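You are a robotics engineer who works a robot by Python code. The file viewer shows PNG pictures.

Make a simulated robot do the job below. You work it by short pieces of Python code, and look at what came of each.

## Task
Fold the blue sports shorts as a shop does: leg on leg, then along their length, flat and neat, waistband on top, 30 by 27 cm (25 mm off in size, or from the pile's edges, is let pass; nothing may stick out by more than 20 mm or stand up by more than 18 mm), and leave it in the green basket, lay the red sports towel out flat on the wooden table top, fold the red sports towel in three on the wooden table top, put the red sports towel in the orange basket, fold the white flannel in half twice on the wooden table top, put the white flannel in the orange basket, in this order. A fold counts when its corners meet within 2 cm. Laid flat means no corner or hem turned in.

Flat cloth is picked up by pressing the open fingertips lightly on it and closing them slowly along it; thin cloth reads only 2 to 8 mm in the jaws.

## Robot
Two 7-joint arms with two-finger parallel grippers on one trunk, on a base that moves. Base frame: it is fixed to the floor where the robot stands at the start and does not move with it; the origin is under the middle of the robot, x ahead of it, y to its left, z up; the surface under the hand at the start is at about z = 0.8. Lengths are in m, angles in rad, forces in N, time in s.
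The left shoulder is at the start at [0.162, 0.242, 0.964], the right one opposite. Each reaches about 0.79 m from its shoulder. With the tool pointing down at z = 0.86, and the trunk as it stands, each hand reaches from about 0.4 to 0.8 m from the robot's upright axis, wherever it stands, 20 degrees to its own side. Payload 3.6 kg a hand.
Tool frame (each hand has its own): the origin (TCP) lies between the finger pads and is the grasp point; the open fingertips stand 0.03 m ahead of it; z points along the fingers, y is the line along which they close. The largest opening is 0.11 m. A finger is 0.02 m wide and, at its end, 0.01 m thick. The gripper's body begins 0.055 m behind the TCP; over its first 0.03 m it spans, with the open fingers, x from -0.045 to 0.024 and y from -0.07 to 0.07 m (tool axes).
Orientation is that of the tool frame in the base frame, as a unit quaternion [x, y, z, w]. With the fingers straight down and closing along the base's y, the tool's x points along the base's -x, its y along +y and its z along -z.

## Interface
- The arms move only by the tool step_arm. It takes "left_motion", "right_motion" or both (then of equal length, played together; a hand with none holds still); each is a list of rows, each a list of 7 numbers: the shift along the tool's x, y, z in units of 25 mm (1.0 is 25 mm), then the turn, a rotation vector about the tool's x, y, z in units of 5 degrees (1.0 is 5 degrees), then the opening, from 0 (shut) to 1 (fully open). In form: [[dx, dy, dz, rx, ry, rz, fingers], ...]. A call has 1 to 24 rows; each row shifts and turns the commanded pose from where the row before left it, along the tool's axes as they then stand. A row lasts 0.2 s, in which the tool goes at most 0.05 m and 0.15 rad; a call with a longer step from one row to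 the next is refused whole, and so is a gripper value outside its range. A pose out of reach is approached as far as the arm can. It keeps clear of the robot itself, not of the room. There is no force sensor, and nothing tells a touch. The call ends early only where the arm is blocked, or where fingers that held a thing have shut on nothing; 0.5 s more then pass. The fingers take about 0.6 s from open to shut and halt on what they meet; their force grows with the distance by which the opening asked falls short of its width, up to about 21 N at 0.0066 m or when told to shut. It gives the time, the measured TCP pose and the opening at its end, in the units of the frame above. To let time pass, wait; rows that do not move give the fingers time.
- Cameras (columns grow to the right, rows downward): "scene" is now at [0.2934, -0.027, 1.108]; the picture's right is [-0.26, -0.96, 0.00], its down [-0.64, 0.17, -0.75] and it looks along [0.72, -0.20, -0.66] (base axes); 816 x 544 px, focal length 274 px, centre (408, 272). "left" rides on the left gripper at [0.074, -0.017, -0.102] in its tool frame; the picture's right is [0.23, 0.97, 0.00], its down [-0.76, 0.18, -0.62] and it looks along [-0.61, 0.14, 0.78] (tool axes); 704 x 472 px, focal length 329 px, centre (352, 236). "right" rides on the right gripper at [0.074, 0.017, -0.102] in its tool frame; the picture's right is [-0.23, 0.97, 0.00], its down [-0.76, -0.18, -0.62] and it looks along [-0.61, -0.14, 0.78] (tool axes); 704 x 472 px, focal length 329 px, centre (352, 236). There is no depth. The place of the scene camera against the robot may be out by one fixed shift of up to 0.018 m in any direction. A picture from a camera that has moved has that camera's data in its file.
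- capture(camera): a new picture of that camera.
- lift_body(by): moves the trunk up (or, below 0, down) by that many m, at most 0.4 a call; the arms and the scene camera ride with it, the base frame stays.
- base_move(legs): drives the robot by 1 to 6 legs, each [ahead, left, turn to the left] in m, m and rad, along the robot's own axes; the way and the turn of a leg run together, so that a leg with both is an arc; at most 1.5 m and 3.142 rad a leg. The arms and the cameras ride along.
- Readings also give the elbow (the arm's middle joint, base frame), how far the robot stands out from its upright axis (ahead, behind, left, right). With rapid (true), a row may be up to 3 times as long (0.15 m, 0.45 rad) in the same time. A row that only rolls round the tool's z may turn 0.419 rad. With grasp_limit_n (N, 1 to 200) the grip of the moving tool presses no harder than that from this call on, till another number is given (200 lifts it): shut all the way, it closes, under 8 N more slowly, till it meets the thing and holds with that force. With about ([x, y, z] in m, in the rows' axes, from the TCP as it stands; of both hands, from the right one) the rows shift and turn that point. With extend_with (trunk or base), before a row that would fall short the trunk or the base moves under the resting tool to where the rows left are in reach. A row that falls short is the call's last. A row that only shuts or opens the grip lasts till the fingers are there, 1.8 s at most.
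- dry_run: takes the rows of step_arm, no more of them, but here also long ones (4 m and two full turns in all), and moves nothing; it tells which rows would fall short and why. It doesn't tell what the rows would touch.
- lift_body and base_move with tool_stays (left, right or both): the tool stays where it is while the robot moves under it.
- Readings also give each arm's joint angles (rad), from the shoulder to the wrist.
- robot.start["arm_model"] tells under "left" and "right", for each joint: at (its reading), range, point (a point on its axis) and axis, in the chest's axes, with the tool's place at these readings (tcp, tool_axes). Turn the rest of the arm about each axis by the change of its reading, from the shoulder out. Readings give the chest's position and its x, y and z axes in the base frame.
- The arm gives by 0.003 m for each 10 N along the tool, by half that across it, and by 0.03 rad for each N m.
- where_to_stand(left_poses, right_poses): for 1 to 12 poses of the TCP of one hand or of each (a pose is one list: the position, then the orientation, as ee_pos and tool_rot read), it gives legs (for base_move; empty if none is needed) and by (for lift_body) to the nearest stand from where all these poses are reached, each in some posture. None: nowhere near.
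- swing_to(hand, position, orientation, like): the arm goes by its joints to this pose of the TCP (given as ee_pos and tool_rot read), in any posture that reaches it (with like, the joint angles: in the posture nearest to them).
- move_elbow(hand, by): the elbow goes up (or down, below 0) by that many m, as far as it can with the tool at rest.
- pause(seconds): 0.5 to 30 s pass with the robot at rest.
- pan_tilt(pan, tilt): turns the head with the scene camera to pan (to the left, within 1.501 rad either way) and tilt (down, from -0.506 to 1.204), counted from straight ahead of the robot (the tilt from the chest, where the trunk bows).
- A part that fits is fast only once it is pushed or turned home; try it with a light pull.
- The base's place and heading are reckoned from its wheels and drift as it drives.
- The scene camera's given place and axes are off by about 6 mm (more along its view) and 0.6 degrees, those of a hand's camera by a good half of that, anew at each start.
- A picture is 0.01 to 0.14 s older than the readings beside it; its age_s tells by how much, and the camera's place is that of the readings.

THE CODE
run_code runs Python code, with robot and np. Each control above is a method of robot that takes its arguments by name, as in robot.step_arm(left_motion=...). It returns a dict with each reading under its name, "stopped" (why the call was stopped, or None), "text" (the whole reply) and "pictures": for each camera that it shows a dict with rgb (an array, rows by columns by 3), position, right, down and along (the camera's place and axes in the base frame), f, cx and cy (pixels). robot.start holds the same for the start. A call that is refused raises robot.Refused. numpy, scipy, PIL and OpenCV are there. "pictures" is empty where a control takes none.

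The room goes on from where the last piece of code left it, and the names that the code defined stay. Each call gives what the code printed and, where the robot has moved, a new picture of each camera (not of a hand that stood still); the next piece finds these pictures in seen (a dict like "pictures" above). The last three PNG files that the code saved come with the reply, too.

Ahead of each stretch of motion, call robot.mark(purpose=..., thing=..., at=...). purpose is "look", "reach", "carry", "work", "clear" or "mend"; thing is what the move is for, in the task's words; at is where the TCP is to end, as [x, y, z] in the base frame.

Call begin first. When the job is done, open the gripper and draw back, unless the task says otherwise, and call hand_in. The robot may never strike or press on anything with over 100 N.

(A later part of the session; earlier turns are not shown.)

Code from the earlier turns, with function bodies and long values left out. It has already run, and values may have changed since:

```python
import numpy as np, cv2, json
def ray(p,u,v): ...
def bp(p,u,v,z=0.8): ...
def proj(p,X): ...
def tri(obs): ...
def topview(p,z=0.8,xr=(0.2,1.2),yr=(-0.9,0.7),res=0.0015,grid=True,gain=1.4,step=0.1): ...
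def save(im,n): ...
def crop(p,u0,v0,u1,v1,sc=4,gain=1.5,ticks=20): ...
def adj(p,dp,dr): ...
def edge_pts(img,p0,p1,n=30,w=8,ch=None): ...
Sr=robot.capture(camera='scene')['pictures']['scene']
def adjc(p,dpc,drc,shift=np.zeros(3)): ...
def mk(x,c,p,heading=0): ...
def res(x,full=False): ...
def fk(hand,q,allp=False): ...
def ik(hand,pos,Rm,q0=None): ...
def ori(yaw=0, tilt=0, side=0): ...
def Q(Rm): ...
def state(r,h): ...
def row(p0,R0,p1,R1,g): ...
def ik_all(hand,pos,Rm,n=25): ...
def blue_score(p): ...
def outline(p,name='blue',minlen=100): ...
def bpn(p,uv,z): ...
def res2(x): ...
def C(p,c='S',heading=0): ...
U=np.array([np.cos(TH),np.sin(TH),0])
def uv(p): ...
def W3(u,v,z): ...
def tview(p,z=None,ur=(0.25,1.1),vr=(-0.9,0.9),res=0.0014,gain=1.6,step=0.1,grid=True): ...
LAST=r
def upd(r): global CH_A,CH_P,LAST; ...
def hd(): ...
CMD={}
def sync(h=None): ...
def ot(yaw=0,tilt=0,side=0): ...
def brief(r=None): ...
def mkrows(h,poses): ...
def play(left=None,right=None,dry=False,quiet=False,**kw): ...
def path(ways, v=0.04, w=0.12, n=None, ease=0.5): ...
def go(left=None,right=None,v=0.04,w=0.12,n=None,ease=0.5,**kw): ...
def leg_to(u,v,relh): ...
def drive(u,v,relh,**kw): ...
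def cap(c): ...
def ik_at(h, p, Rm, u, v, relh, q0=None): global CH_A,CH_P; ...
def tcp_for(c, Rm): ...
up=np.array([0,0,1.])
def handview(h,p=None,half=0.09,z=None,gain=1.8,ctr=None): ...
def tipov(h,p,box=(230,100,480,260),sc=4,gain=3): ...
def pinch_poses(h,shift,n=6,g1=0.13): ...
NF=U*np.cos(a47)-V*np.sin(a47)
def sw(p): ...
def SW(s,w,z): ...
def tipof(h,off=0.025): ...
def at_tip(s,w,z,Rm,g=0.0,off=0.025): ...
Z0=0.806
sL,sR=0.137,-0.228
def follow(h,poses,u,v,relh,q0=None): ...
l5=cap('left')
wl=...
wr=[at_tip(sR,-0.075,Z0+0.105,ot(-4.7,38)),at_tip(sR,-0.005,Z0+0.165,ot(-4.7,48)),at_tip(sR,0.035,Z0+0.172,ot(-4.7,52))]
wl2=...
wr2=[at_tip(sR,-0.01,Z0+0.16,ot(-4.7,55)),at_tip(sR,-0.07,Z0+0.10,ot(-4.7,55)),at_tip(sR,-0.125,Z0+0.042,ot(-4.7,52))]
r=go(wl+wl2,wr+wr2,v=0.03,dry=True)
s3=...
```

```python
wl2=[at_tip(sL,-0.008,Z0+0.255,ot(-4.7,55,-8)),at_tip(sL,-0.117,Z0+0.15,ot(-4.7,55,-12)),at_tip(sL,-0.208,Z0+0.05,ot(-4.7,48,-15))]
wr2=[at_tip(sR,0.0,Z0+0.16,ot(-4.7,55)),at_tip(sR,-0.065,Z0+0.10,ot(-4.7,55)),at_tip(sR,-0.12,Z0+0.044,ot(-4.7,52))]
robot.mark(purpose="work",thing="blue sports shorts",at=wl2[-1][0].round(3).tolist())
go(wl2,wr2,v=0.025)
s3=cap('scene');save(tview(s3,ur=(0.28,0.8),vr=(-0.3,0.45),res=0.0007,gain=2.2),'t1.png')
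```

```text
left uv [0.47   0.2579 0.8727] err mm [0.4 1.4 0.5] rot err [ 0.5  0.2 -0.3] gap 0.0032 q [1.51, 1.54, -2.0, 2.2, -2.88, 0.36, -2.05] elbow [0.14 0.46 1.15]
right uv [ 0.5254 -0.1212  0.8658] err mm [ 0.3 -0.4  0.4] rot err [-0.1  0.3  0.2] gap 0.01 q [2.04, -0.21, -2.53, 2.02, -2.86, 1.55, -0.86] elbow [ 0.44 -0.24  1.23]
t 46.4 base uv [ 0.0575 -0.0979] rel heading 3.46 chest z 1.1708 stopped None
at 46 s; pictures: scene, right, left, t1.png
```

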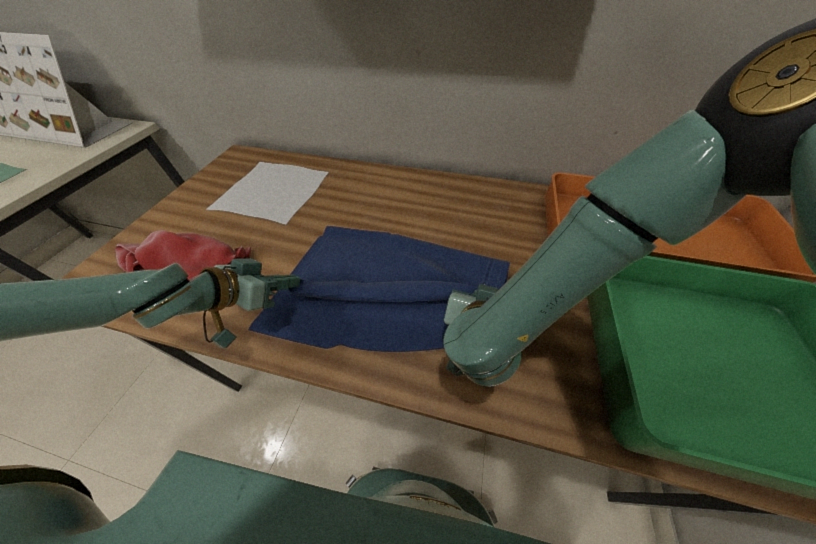

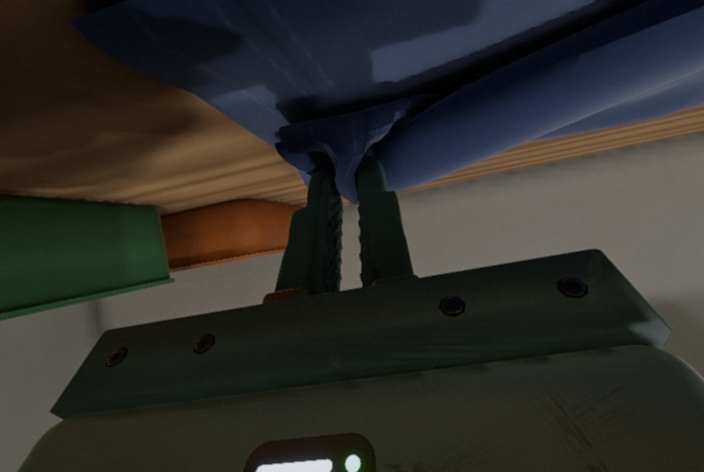

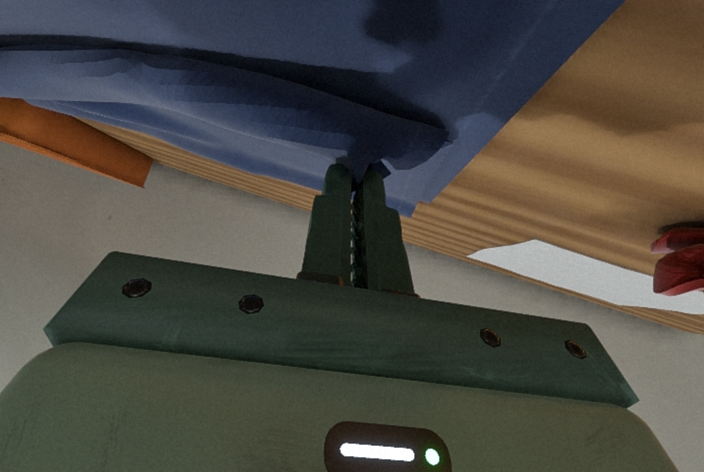

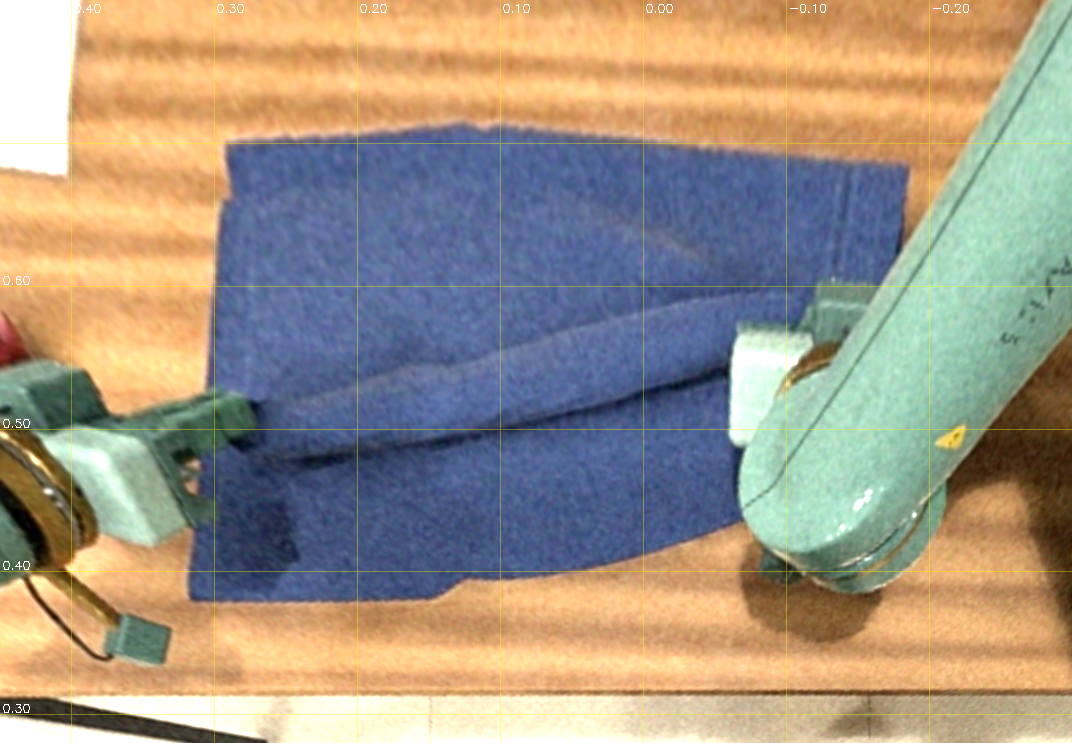

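```python
for T,sd in((48,-17),(44,-15),(40,-15)):
    wl3=[at_tip(sL+0.002,-0.255,Z0+0.036,ot(-4.7,T,sd))]
    wr3=[at_tip(sR-0.002,-0.168,Z0+0.033,ot(-4.7,T+2))]
    r=go(wl3,wr3,v=0.012,dry=True)
    if 'every row' in r['text']: break
robot.mark(purpose="work",thing="blue sports shorts",at=wl3[-1][0].round(3).tolist())
if 'every row' in r['text']:
    go(wl3,wr3,v=0.012)
    s3=cap('scene');save(tview(s3,ur=(0.28,0.8),vr=(-0.3,0.45),res=0.0007,gain=2.2),'t1.png')
```

```text
DRY every row is in reach
left uv [0.4234 0.2647 0.8596] err mm [0.3 1.6 1.6] rot err [ 0.6  0.2 -0.5] gap 0.0032 q [-0.88, 1.34, 0.39, 2.25, -2.48, 0.35, -2.65] elbow [0.07 0.45 1.11]
right uv [ 0.4776 -0.119   0.8555] err mm [-0.  -0.1  0.4] rot err [-0.3 -0.  -0. ] gap 0.01 q [2.01, -0.28, -2.51, 2.1, -2.86, 1.65, -0.8] elbow [ 0.43 -0.22  1.23]
t 51.2 base uv [ 0.0575 -0.0979] rel heading 3.46 chest z 1.1708 stopped None
at 51 s; pictures: scene, right, left, t1.png
```

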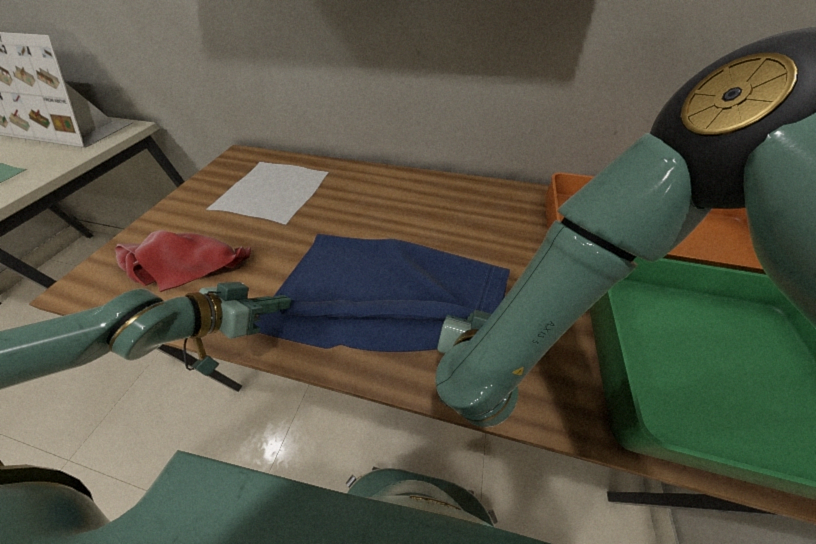

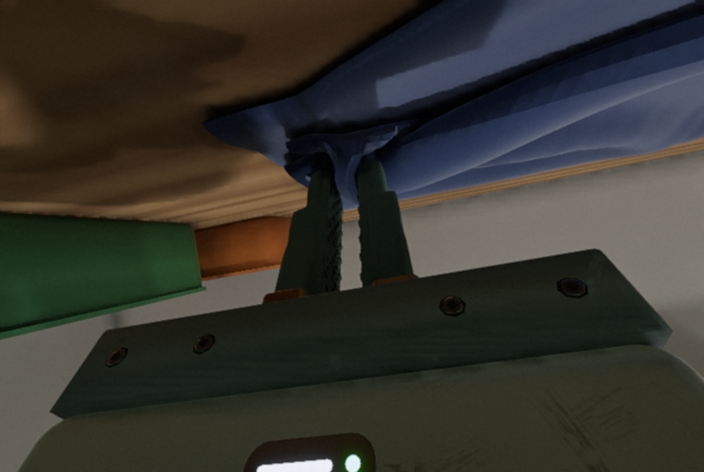

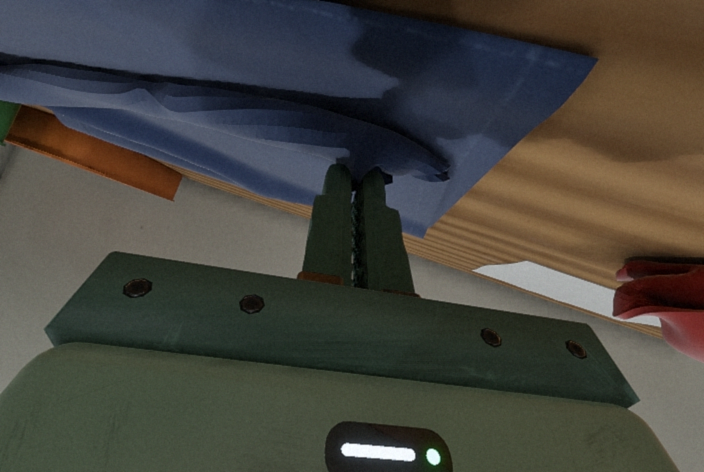

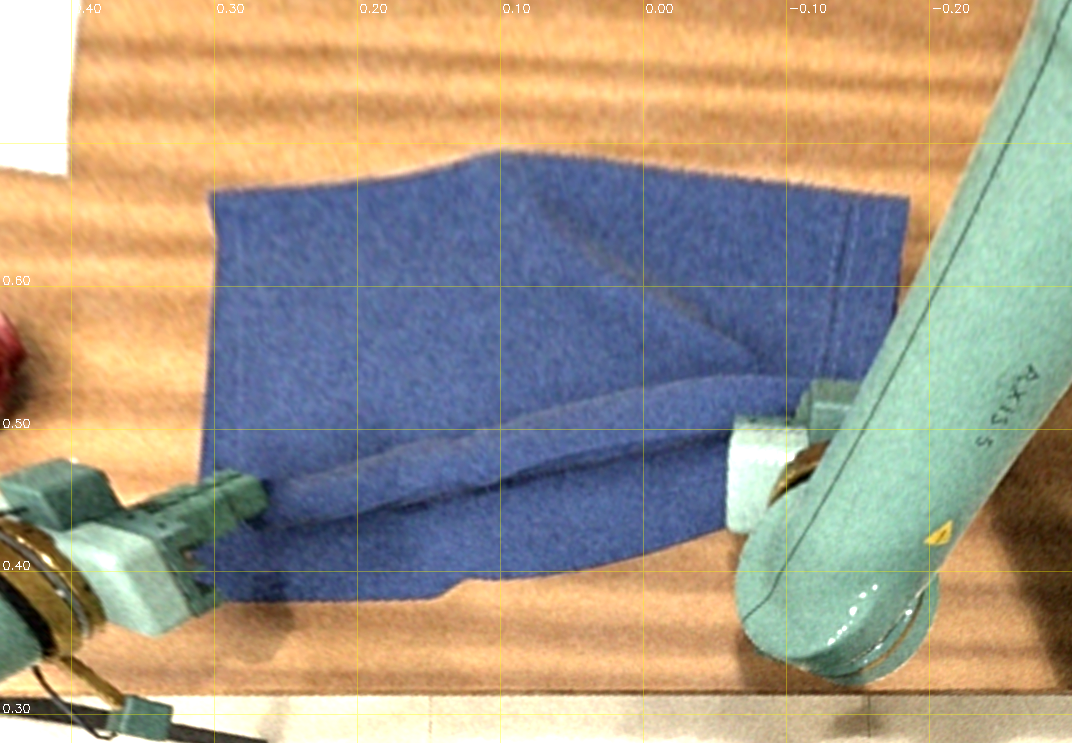

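```python
pL,RL=CMD['left'];pR,RR=CMD['right']
pL=pL-NF*0.007;pR=pR-NF*0.001
play([(pL,RL,0.0)],[(pR,RR,0.0)],quiet=True)
robot.mark(purpose="clear",thing="blue sports shorts",at=(pL-NF*0.05+up*0.07).round(3).tolist())
L=[(pL,RL,0.2),(pL,RL,0.4),(pL-NF*0.008,RL,0.45),(pL-NF*0.022+up*0.005,RL,0.45),(pL-NF*0.038+up*0.018,RL,0.45),(pL-NF*0.048+up*0.04,RL,0.45),(pL-NF*0.05+up*0.07,RL,0.45)]
Rr=[(pR,RR,0.2),(pR,RR,0.4),(pR-NF*0.008,RR,0.45),(pR-NF*0.022+up*0.005,RR,0.45),(pR-NF*0.038+up*0.018,RR,0.45),(pR-NF*0.048+up*0.04,RR,0.45),(pR-NF*0.05+up*0.07,RR,0.45)]
r=play(L,Rr,dry=True)
if 'every row' in r['text']:
    play(L,Rr)
    s3=cap('scene');save(tview(s3,ur=(0.28,0.8),vr=(-0.3,0.45),res=0.0007,gain=2.2),'t1.png')
```

```text
DRY left hand would fall short: row 6, 7 (row 6: joint 1, 7 at its end (1 is at the shoulder); short by 0.019 m and 0.0 rad; another posture of the arm reaches the last pose; with extend_with the robot looks for a place from which the rows are in reach)
right hand would fall short: row 5, 6, 7 (row 5: the arm would meet the robot's body; short by 0.01 m and 0.0 rad; the last pose is in reach with the trunk moved by 0.1 m; with extend_with the robot looks for a place from which the rows are in reach)
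at 52 s; pictures: scene, left
```

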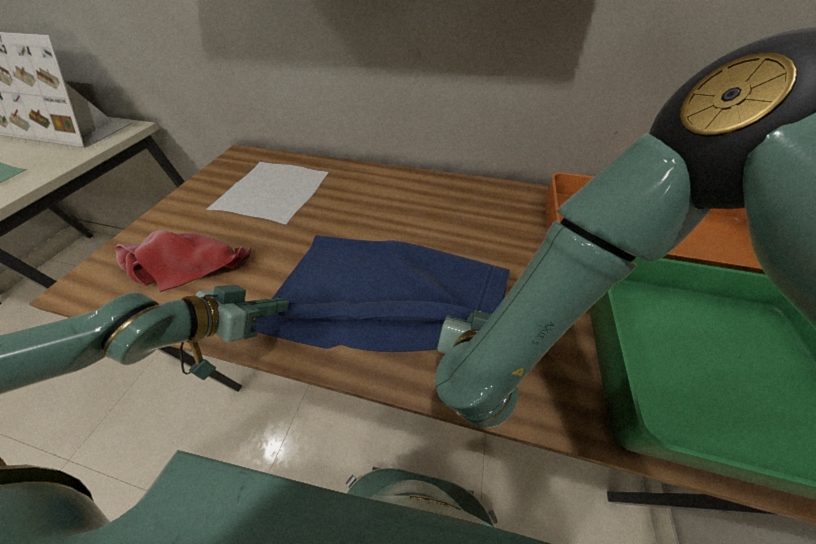

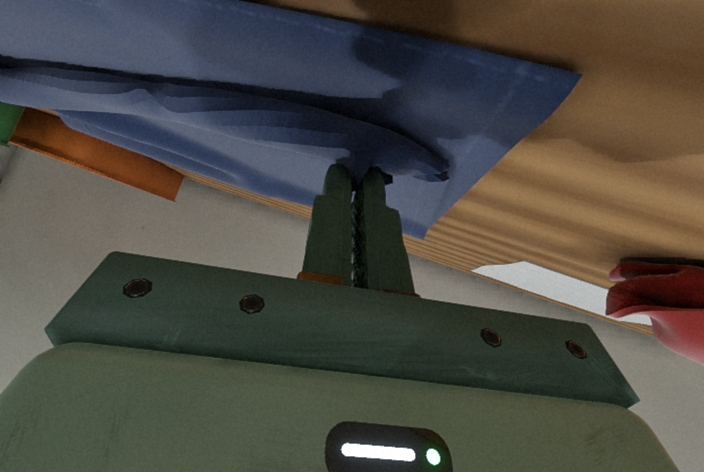

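```python
a=sw(tipof('left'));b=sw(tipof('right'))
seq=[(0,0,0,0.2),(0,0,0,0.4),(-0.008,0.001,4,0.45),(-0.02,0.006,10,0.45),(-0.033,0.018,17,0.45),(-0.042,0.038,24,0.45),(-0.044,0.06,31,0.45),(-0.044,0.075,36,0.45)]
L=[at_tip(a[0],a[1]+dw,a[2]+dz,ot(-4.7,48-dt,-17+dt/4),g) for dw,dz,dt,g in seq]
Rr=[at_tip(b[0],b[1]+dw,b[2]+dz,ot(-4.7,50-dt),g) for dw,dz,dt,g in seq]
r=play(L,Rr,dry=True)
if 'every row' in r['text']:
    play(L,Rr)
    s3=cap('scene');save(tview(s3,ur=(0.28,0.8),vr=(-0.3,0.45),res=0.0007,gain=2.2),'t1.png')
```

```text
DRY every row is in reach
left uv [0.3847 0.2638 0.9422] err mm [0.1 1.3 1. ] rot err [ 0.1  0.3 -0.5] gap 0.0492 q [-0.82, 1.49, 0.83, 2.4, -2.15, 1.49, -2.96] elbow [0.11 0.46 1.15]
right uv [ 0.4458 -0.1164  0.9393] err mm [-0.  -0.2  1. ] rot err [-0.1  0.   0.2] gap 0.049 q [2.17, 0.18, -2.13, 2.15, -2.03, 1.25, -1.42] elbow [ 0.44 -0.35  1.28]
t 54.6 base uv [ 0.0575 -0.0979] rel heading 3.46 chest z 1.1712 stopped None
at 55 s; pictures: scene, right, left, t1.png
```

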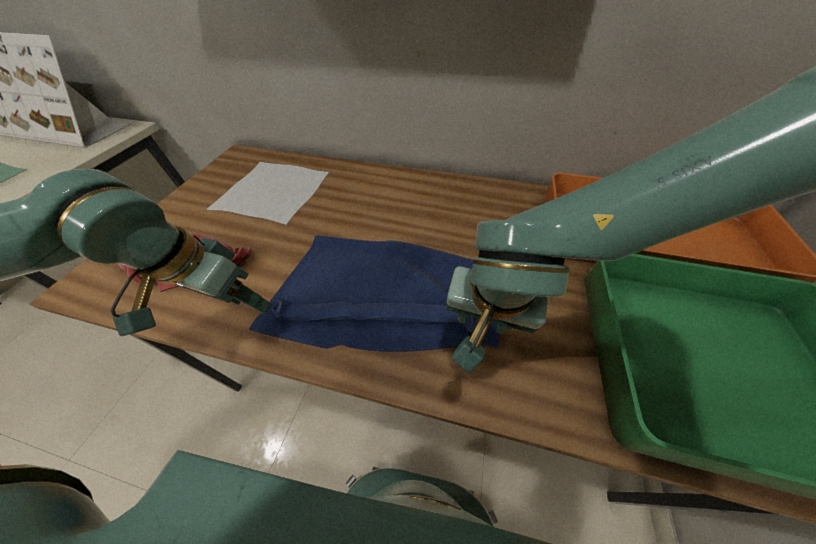

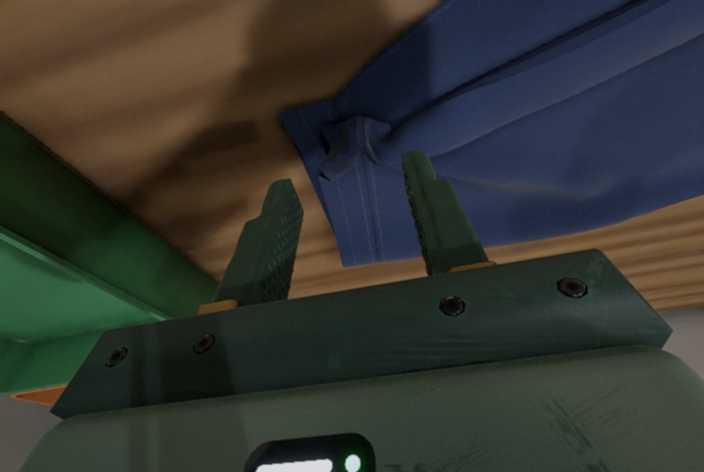

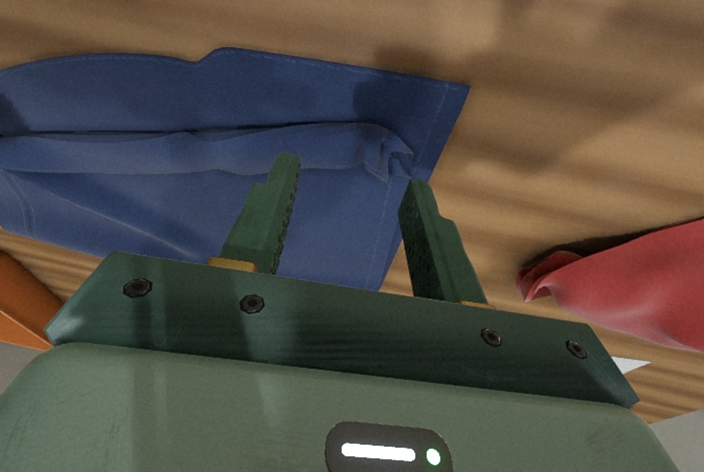

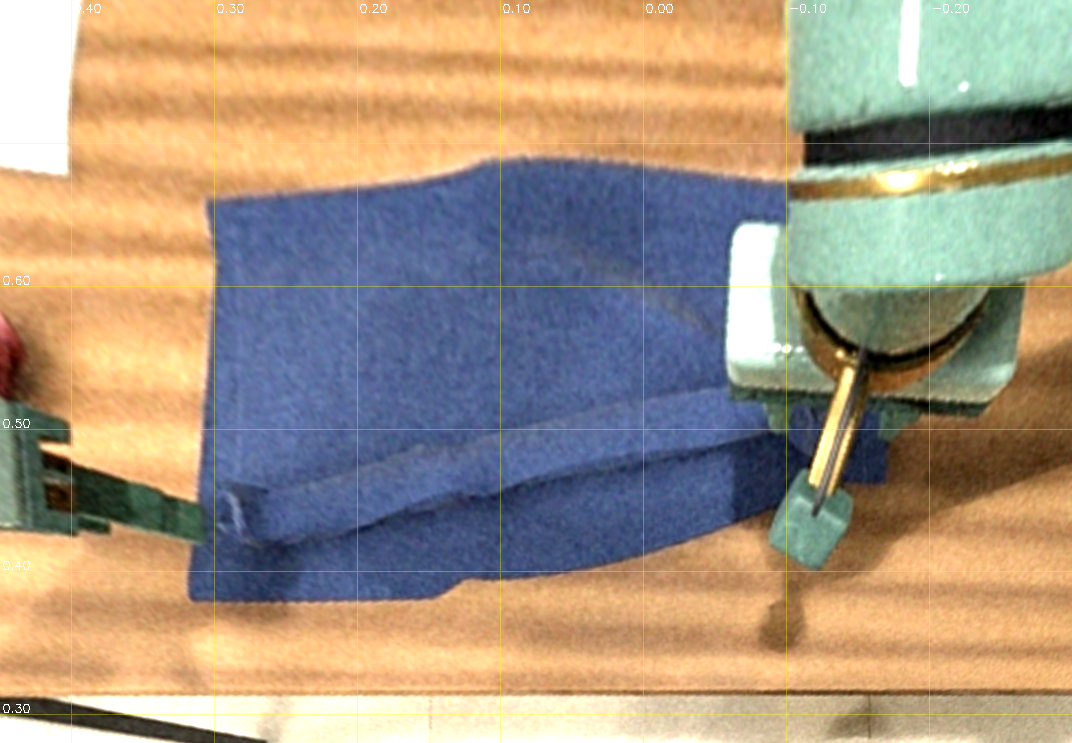

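```python
l6=cap('left');r6=cap('right')
save(crop(l6,120,40,480,230,4,2.4),'a.png');save(crop(r6,260,0,700,280,3,2.8),'b.png')
save(crop(s3,240,220,520,370,5,3),'c.png')
```

```text
at 55 s; pictures: a.png, b.png, c.png
```

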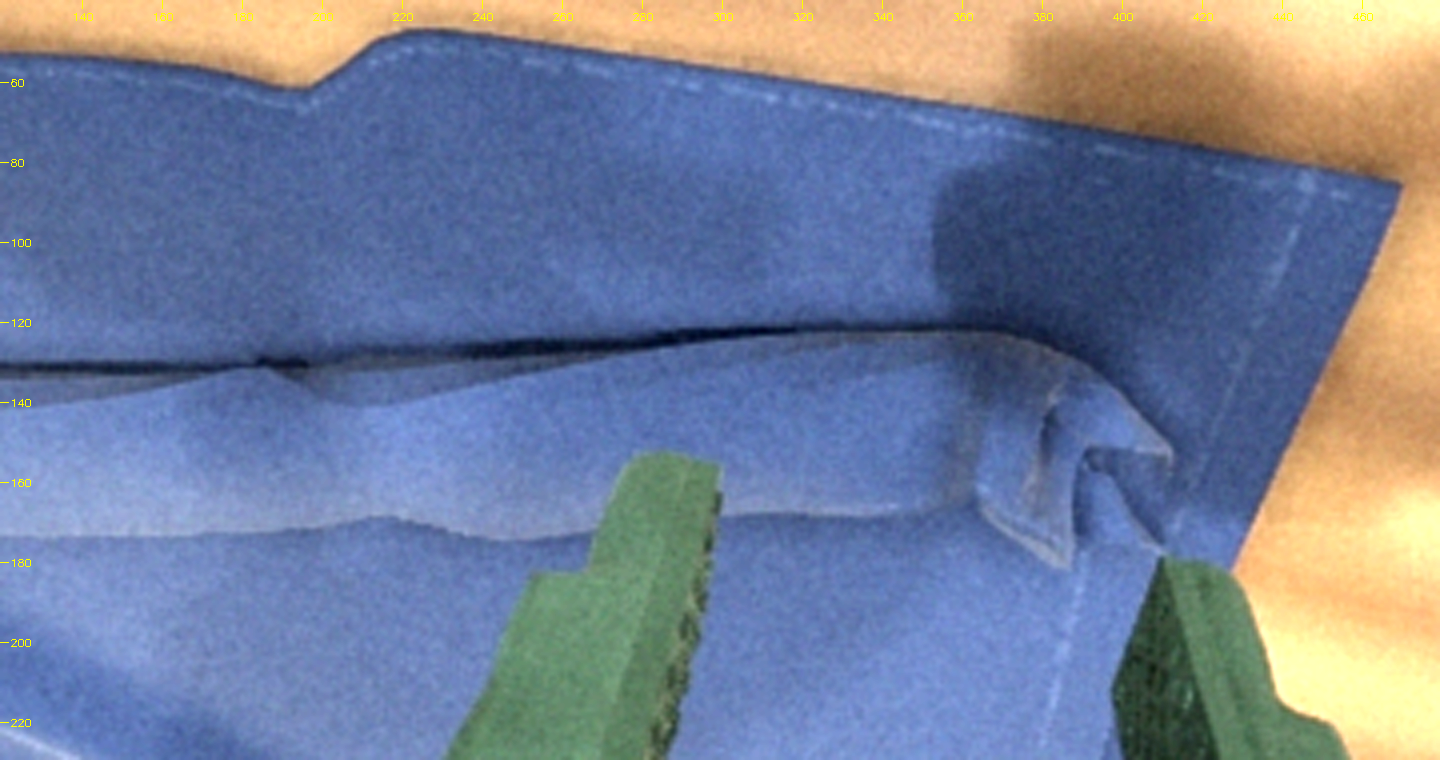

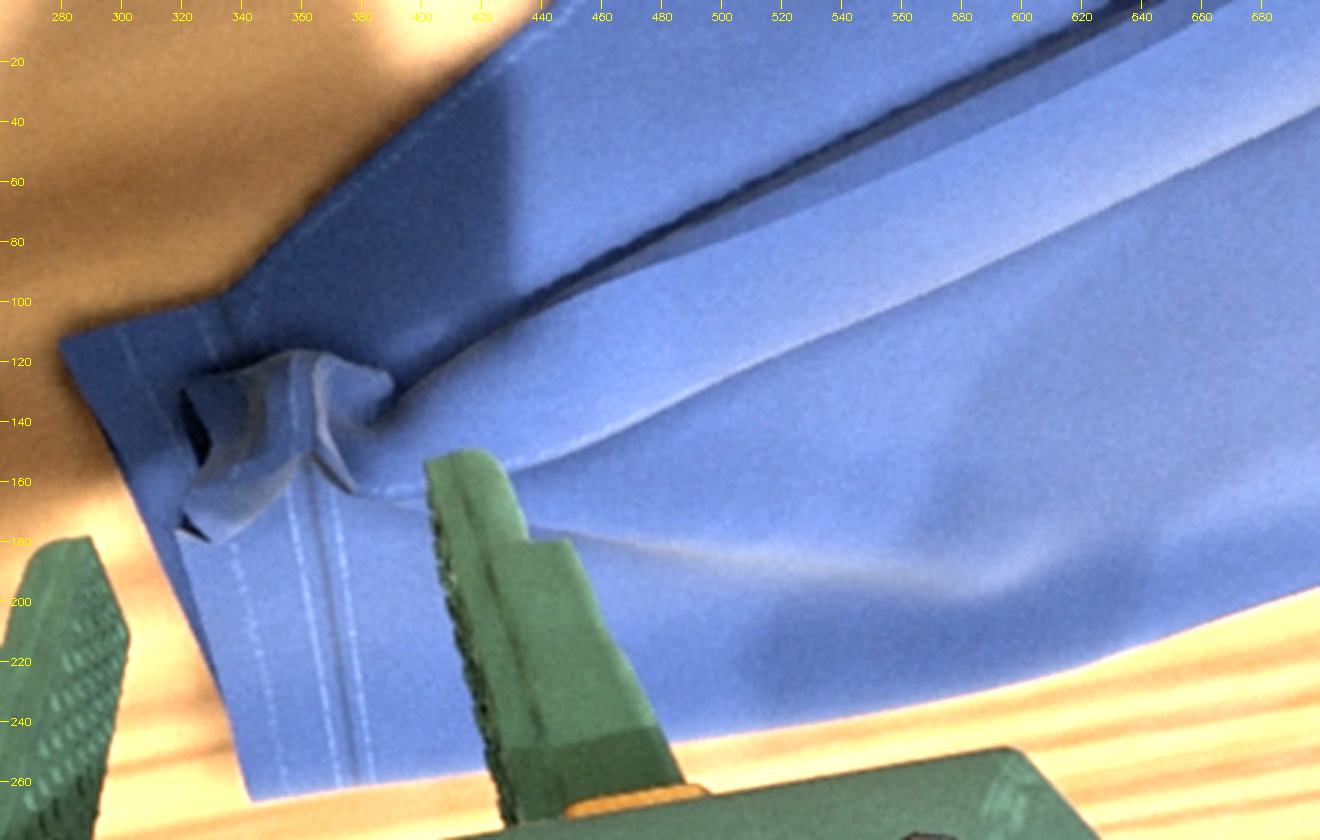

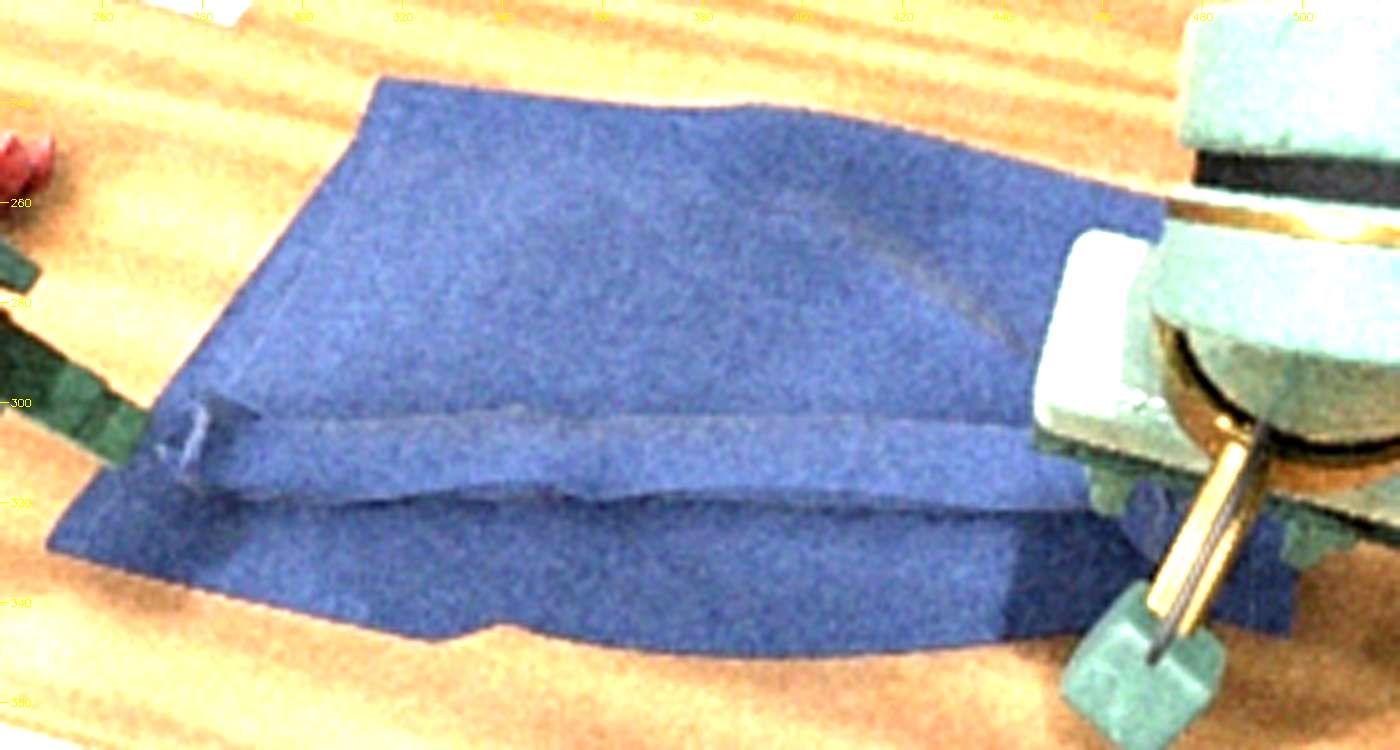

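```python
print('L',[uv(bp(l6,*a,0.826)).round(3) for a in((385,181),(410,177),(300,168),(215,168),(300,123))],[uv(bp(l6,*a,0.805)).round(3) for a in((469,85),(428,181),(195,62))])
print('R',[uv(bp(r6,*a,0.826)).round(3) for a in((319,176),(362,151),(440,154),(600,75),(440,103))],[uv(bp(r6,*a,0.805)).round(3) for a in((280,113),(335,97),(343,266))])
print(uv(tri([(l6,385,181),(s3,280.5,298)])[0]),uv(tri([(l6,215,168),(s3,352,304)])[0]))
def tip_uv(u,v,z,Rm,g): return (tcp_for(W3(u,v,z),Rm),Rm,g)
RLs=ot(-8,-15);RRs=ot(-12,-15)
wl=[tip_uv(0.45,0.245,0.885,ot(-6,0),0.7),tip_uv(0.485,0.24,0.85,RLs,0.75),tip_uv(0.48,0.24,0.819,RLs,0.75)]
wr=[tip_uv(0.51,-0.10,0.885,ot(-8,0),0.7),tip_uv(0.55,-0.095,0.85,RRs,0.75),tip_uv(0.545,-0.095,0.821,RRs,0.75)]
wl2=[tip_uv(0.36,0.25,0.818,RLs,0.75)];wr2=[tip_uv(0.41,-0.09,0.819,RRs,0.75)]
r=go(wl+wl2,wr+wr2,v=0.025,dry=True)
```

```text
L [array([0.45 , 0.274, 0.826]), array([0.441, 0.291, 0.826]), array([0.454, 0.207, 0.826]), array([0.472, 0.134, 0.826]), array([0.415, 0.208, 0.826])] [array([0.378, 0.313, 0.805]), array([0.457, 0.309, 0.805]), array([0.397, 0.125, 0.805])]
R [array([ 0.51 , -0.159,  0.826]), array([ 0.498, -0.121,  0.826]), array([ 0.52 , -0.069,  0.826]), array([0.492, 0.029, 0.826]), array([ 0.479, -0.065,  0.826])] [array([ 0.464, -0.17 ,  0.805]), array([ 0.465, -0.129,  0.805]), array([ 0.667, -0.192,  0.805])]
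[0.44862268 0.27466915 0.83022439] [0.47763353 0.13042416 0.82024605]
DRY every row is in reach
at 55 s; pictures: scene
```

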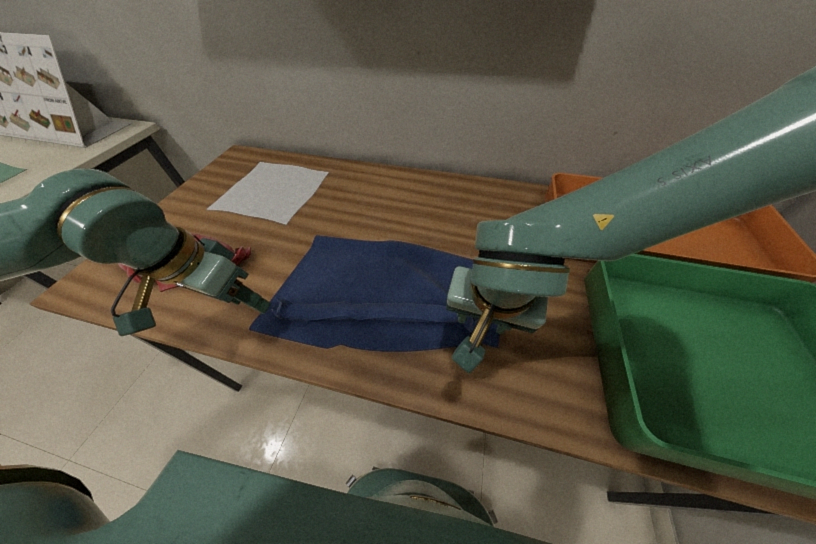

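```python
RLs=ot(-8,-8);RRs=ot(-10,-8)
wl=[tip_uv(0.45,0.245,0.88,ot(-6,3),0.7),tip_uv(0.50,0.238,0.845,RLs,0.75),tip_uv(0.498,0.238,0.814,RLs,0.75)]
wr=[tip_uv(0.51,-0.10,0.88,ot(-8,3),0.7),tip_uv(0.56,-0.098,0.845,RRs,0.75),tip_uv(0.558,-0.098,0.815,RRs,0.75)]
robot.mark(purpose="mend",thing="blue sports shorts",at=wl[-1][0].round(3).tolist())
go(wl,wr,v=0.025)
```

```text
left uv [0.4931 0.2395 0.8453] err mm [0.7 0.7 0.2] rot err [ 0.4  0.2 -0.3] gap 0.0822 q [-1.1, 2.36, 0.66, 1.76, -1.66, 1.16, -2.89] elbow [0.34 0.37 1.22]
right uv [ 0.5525 -0.0968  0.8461] err mm [0.1 0.2 0. ] rot err [-0.1  0.1  0.2] gap 0.083 q [1.79, 0.12, -2.12, 1.34, -1.58, 1.29, -2.19] elbow [ 0.46 -0.33  1.17]
t 56.7 base uv [ 0.0575 -0.0979] rel heading 3.46 chest z 1.1713 stopped None
at 57 s; pictures: scene, right, left
```

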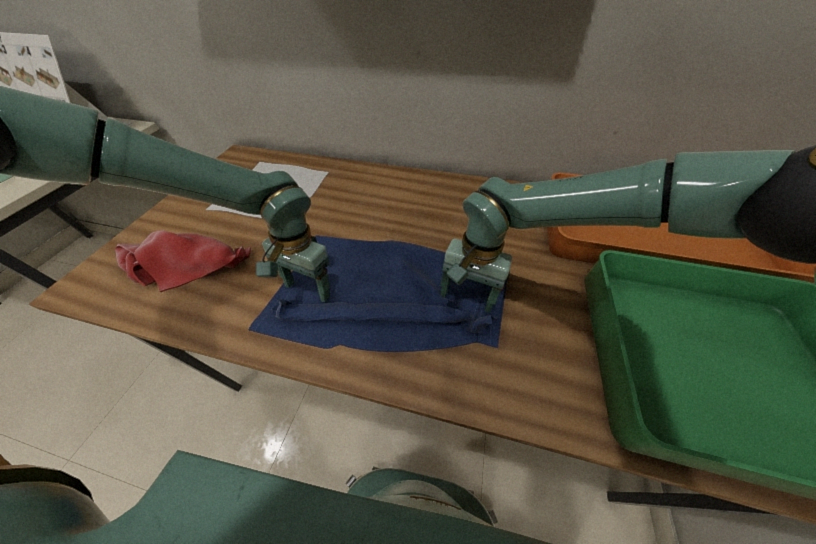

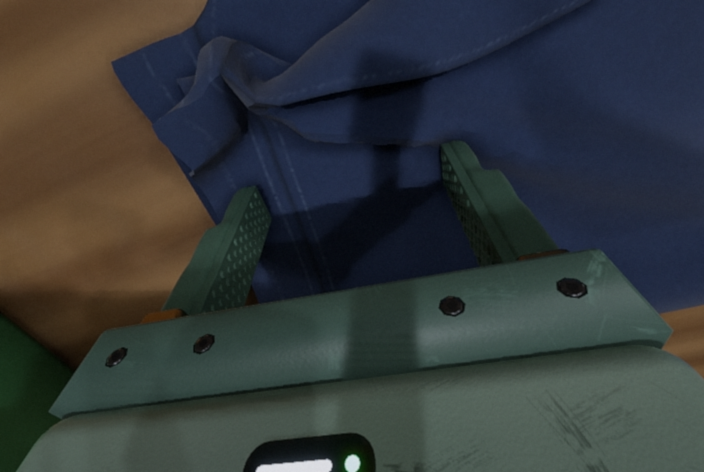

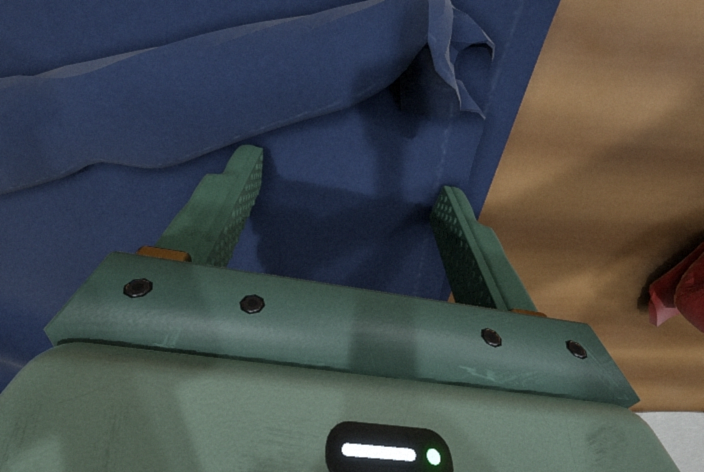

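```python
wl=[tip_uv(0.44,0.241,0.8135,RLs,0.75),tip_uv(0.385,0.252,0.8135,RLs,0.75)]
wr=[tip_uv(0.51,-0.10,0.8145,RRs,0.75),tip_uv(0.452,-0.10,0.8145,RRs,0.75)]
robot.mark(purpose="mend",thing="blue sports shorts",at=wl[-1][0].round(3).tolist())
go(wl,wr,v=0.012)
s3=cap('scene');save(crop(s3,240,220,520,370,5,3),'c.png')
```

```text
left uv [0.3798 0.2547 0.8458] err mm [0.4 1.9 1.2] rot err [ 0.4  0.1 -0.4] gap 0.0822 q [-0.87, 2.18, 0.35, 2.17, -1.89, 1.02, -2.61] elbow [0.28 0.41 1.24]
right uv [ 0.4468 -0.0989  0.8461] err mm [0.4 0.1 0.5] rot err [ 0.1 -0.1 -0.3] gap 0.083 q [1.83, 0.18, -2.13, 1.79, -1.74, 1.16, -1.73] elbow [ 0.46 -0.35  1.19]
t 59.6 base uv [ 0.0575 -0.0979] rel heading 3.46 chest z 1.1738 stopped None
at 60 s; pictures: scene, right, left, c.png
```

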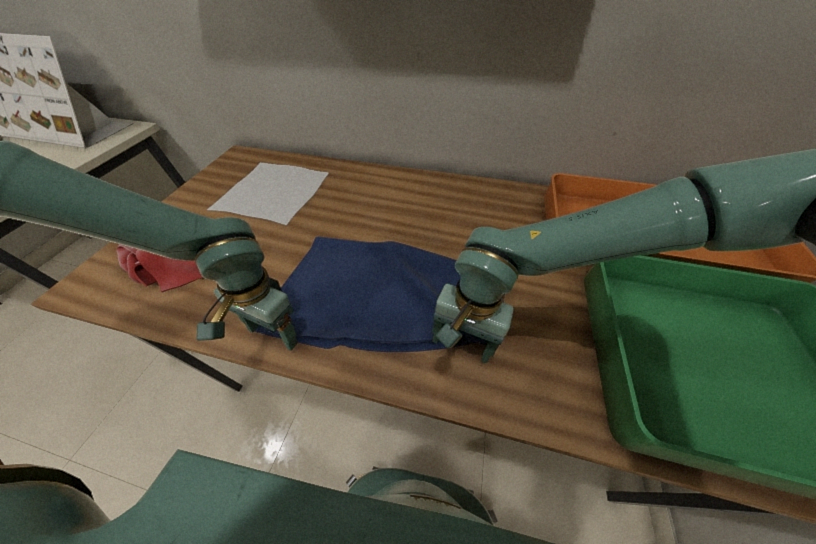

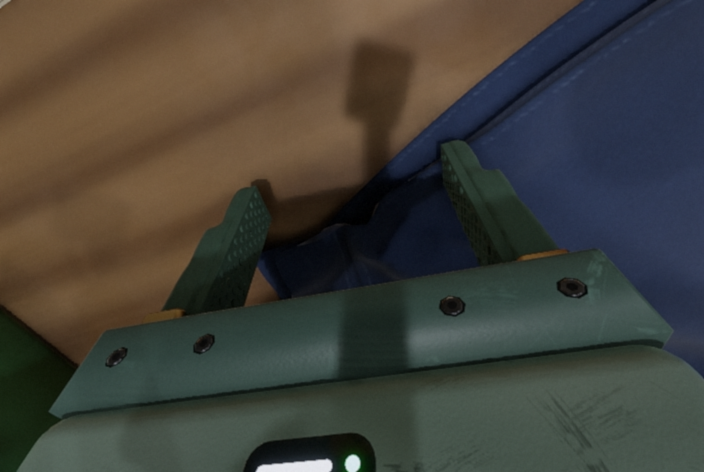

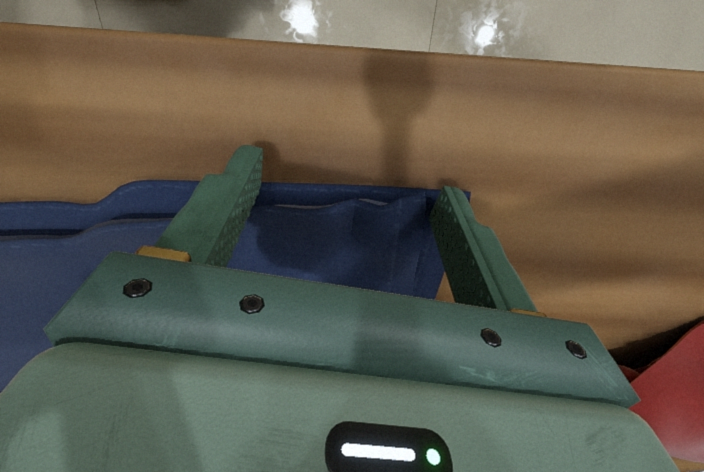

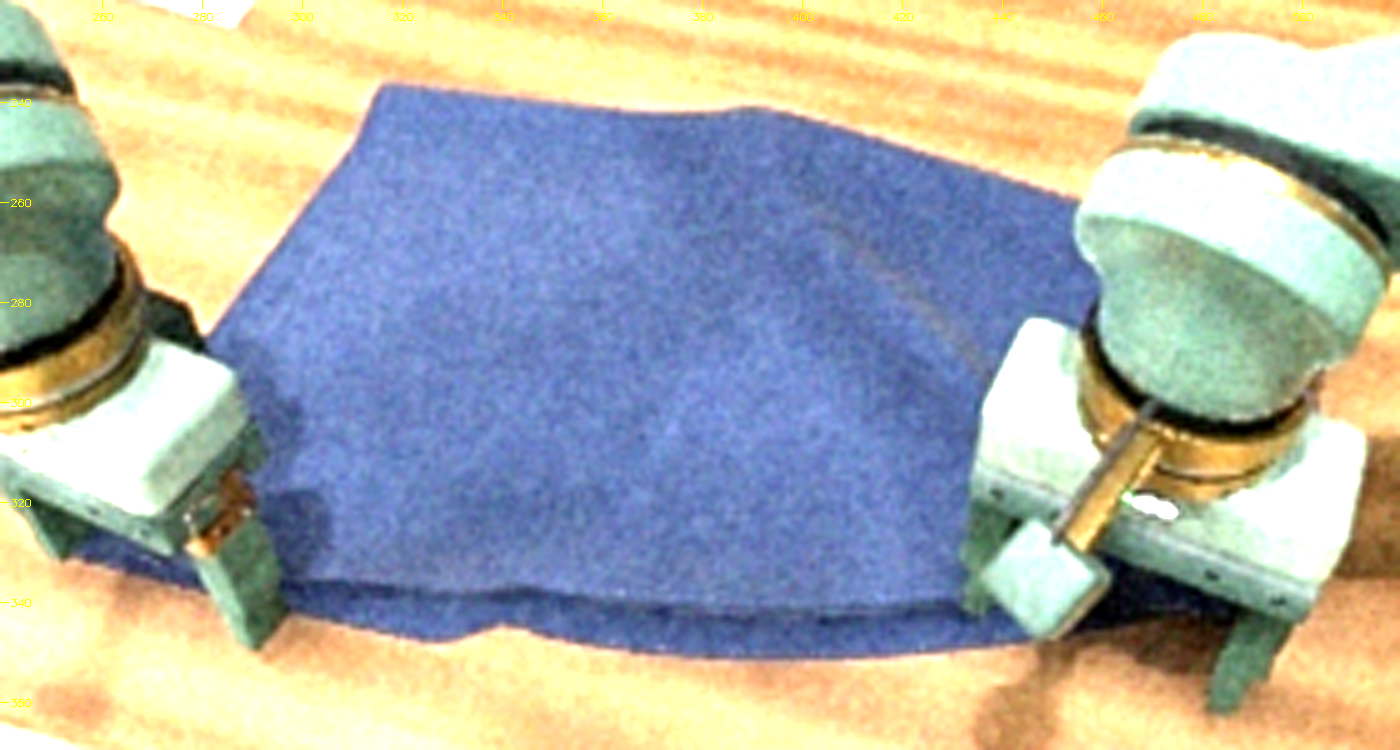

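```python
save(tview(s3,z=0.812,ur=(0.28,0.8),vr=(-0.3,0.45),res=0.0007,gain=2.2,step=0.05),'t1.png')
RLg=ot(-2,8);RRg=ot(-2,12)
for nm,pl,pr in(('pick',tip_uv(0.655,0.05,0.81,RLg,.7),tip_uv(0.40,0.06,0.806,RRg,.7)),('lift',tip_uv(0.655,0.0,1.16,RLg,0),tip_uv(0.40,0.0,1.16,RRg,0))):
    print(nm,ik_at('left',pl[0],pl[1],0.0575,-0.098,3.46,[1.7,0.5,-1.9,1.2,-2,1.3,-2.5]),ik_at('right',pr[0],pr[1],0.0575,-0.098,3.46))
wl=[tip_uv(0.39,0.25,0.86,RLs,0.75),tip_uv(0.55,0.13,0.90,ot(-4,3),0.73),tip_uv(0.655,0.05,0.86,RLg,0.73),tip_uv(0.655,0.05,0.81,RLg,0.73),tip_uv(0.655,0.03,1.16,RLg,0.73)]
wr=[tip_uv(0.45,-0.1,0.86,RRs,0.75),tip_uv(0.42,-0.02,0.89,ot(-4,3),0.73),tip_uv(0.40,0.06,0.86,RRg,0.73),tip_uv(0.40,0.06,0.81,RRg,0.73),tip_uv(0.40,0.04,1.16,RRg,0.73)]
r=go(wl,wr,dry=True)
```

```text
pick (array([ 1.63,  0.27, -1.91,  1.11, -1.96,  1.3 , -2.71]), np.float64(0.0), np.float64(0.0), array([0.42, 0.22, 1.13])) (array([ 1.74, -0.35, -2.06,  1.52, -2.14,  1.38, -1.48]), np.float64(0.0), np.float64(0.0), array([ 0.42, -0.19,  1.16]))
lift (array([ 2.32,  0.11, -2.  ,  0.97, -1.57,  1.8 , -3.  ]), np.float64(7.2), np.float64(3.3), array([0.39, 0.17, 1.34])) (array([ 2.55, -0.02, -1.67,  1.65, -1.5 ,  1.74, -1.99]), np.float64(0.0), np.float64(0.0), array([ 0.36, -0.29,  1.4 ]))
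DRY left hand would fall short: row 10, 11, 12, 13, 14, 15, 16, 17, 18, 19, 20, 21, 22, 23, 24 (row 10: joint 1, 2 at its end (1 is at the shoulder); short by 0.046 m and 0.017 rad; another posture of the arm reaches the last pose; with extend_with the robot looks for a place from which the rows are in reach)
at 60 s; pictures: scene, t1.png
```

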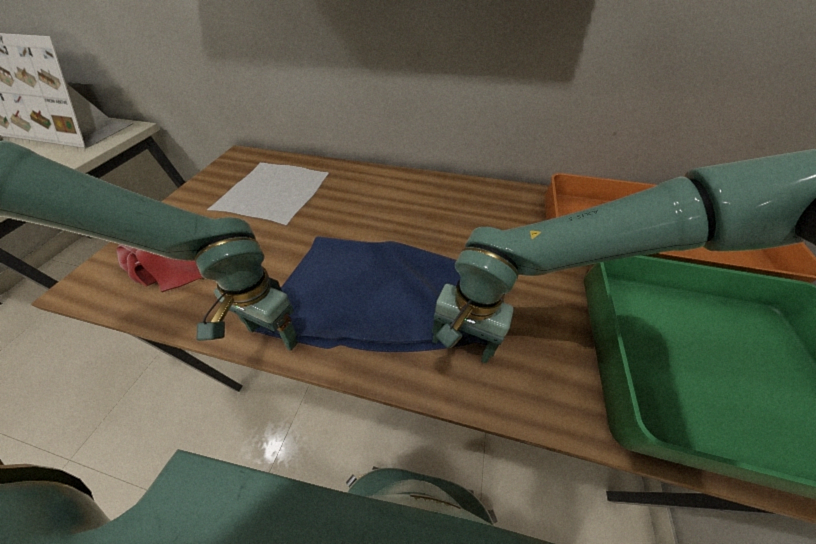

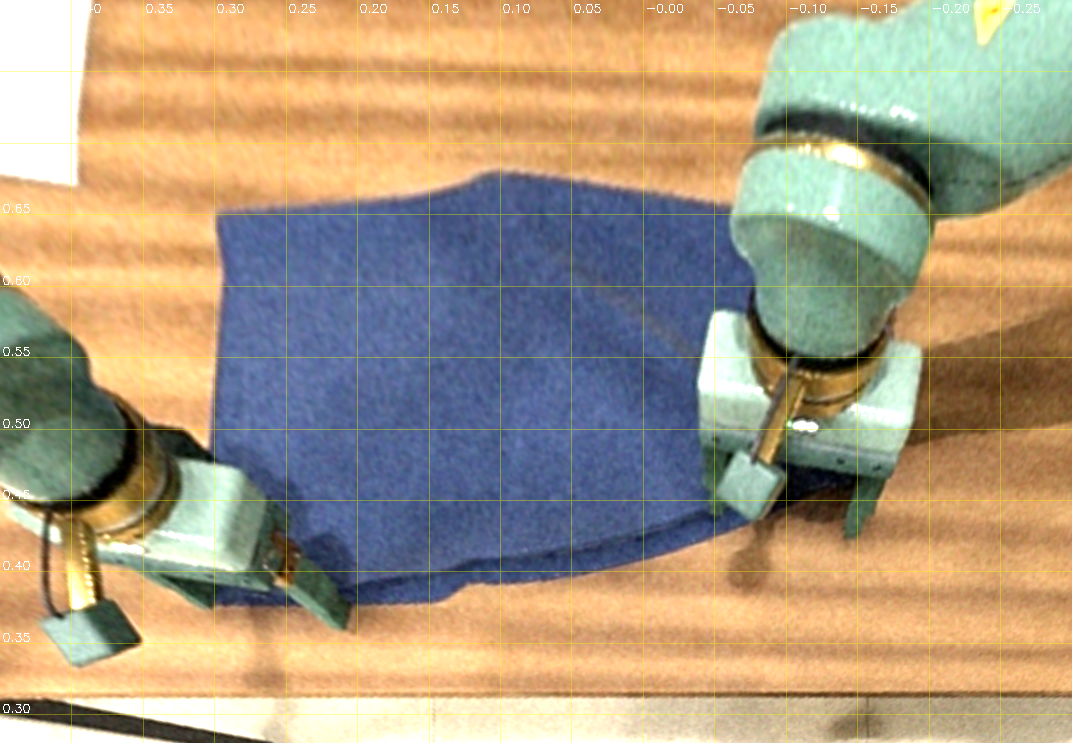

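```python
o_,d=ray(C(Sr),438,100);print('room corner',uv(o_+d*(1.06-o_@U)/(d@U)))
robot.mark(purpose="clear",thing="blue sports shorts",at=W3(0.40,0.25,0.93).round(3).tolist())
go([tip_uv(0.385,0.252,0.84,RLs,0.75),tip_uv(0.42,0.235,0.90,ot(-4,0),0.73)],[tip_uv(0.45,-0.10,0.84,RRs,0.75),tip_uv(0.42,-0.085,0.90,ot(-5,4),0.73)],v=0.03,quiet=True)
RLg=ot(-2,16)
pl=tip_uv(0.645,0.06,0.90,RLg,0.73)
robot.mark(purpose="reach",thing="blue sports shorts",at=pl[0].round(3).tolist())
r=upd(robot.swing_to(hand='left',position=pl[0].tolist(),orientation=Q(RLg),like=[1.75,0.35,-1.9,1.3,-2.0,1.35,-2.6]));CMD['left']=(pl[0],RLg);brief()
s4=cap('scene');save(tview(s4,z=0.812,ur=(0.28,0.8),vr=(-0.3,0.45),res=0.0007,gain=2.2,step=0.05),'t1.png')
```

```text
room corner [ 1.06       -0.93140926  0.86456852]
left uv [0.6462 0.0603 0.9317] err mm [-0.2  0.4  0.1] rot err [ 0.1  0.1 -0.1] gap 0.0792 q [1.84, 0.44, -1.91, 1.48, -2.06, 1.34, -2.52] elbow [0.41 0.27 1.19]
right uv [ 0.4279 -0.0859  0.9306] err mm [ 0.  -0.2 -0. ] rot err [0.  0.  0.2] gap 0.08 q [2.08, 0.14, -2.06, 2.03, -1.84, 1.25, -1.55] elbow [ 0.45 -0.33  1.26]
t 65.3 base uv [ 0.0575 -0.0979] rel heading 3.46 chest z 1.1713 stopped None
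at 65 s; pictures: scene, right, left, t1.png
```

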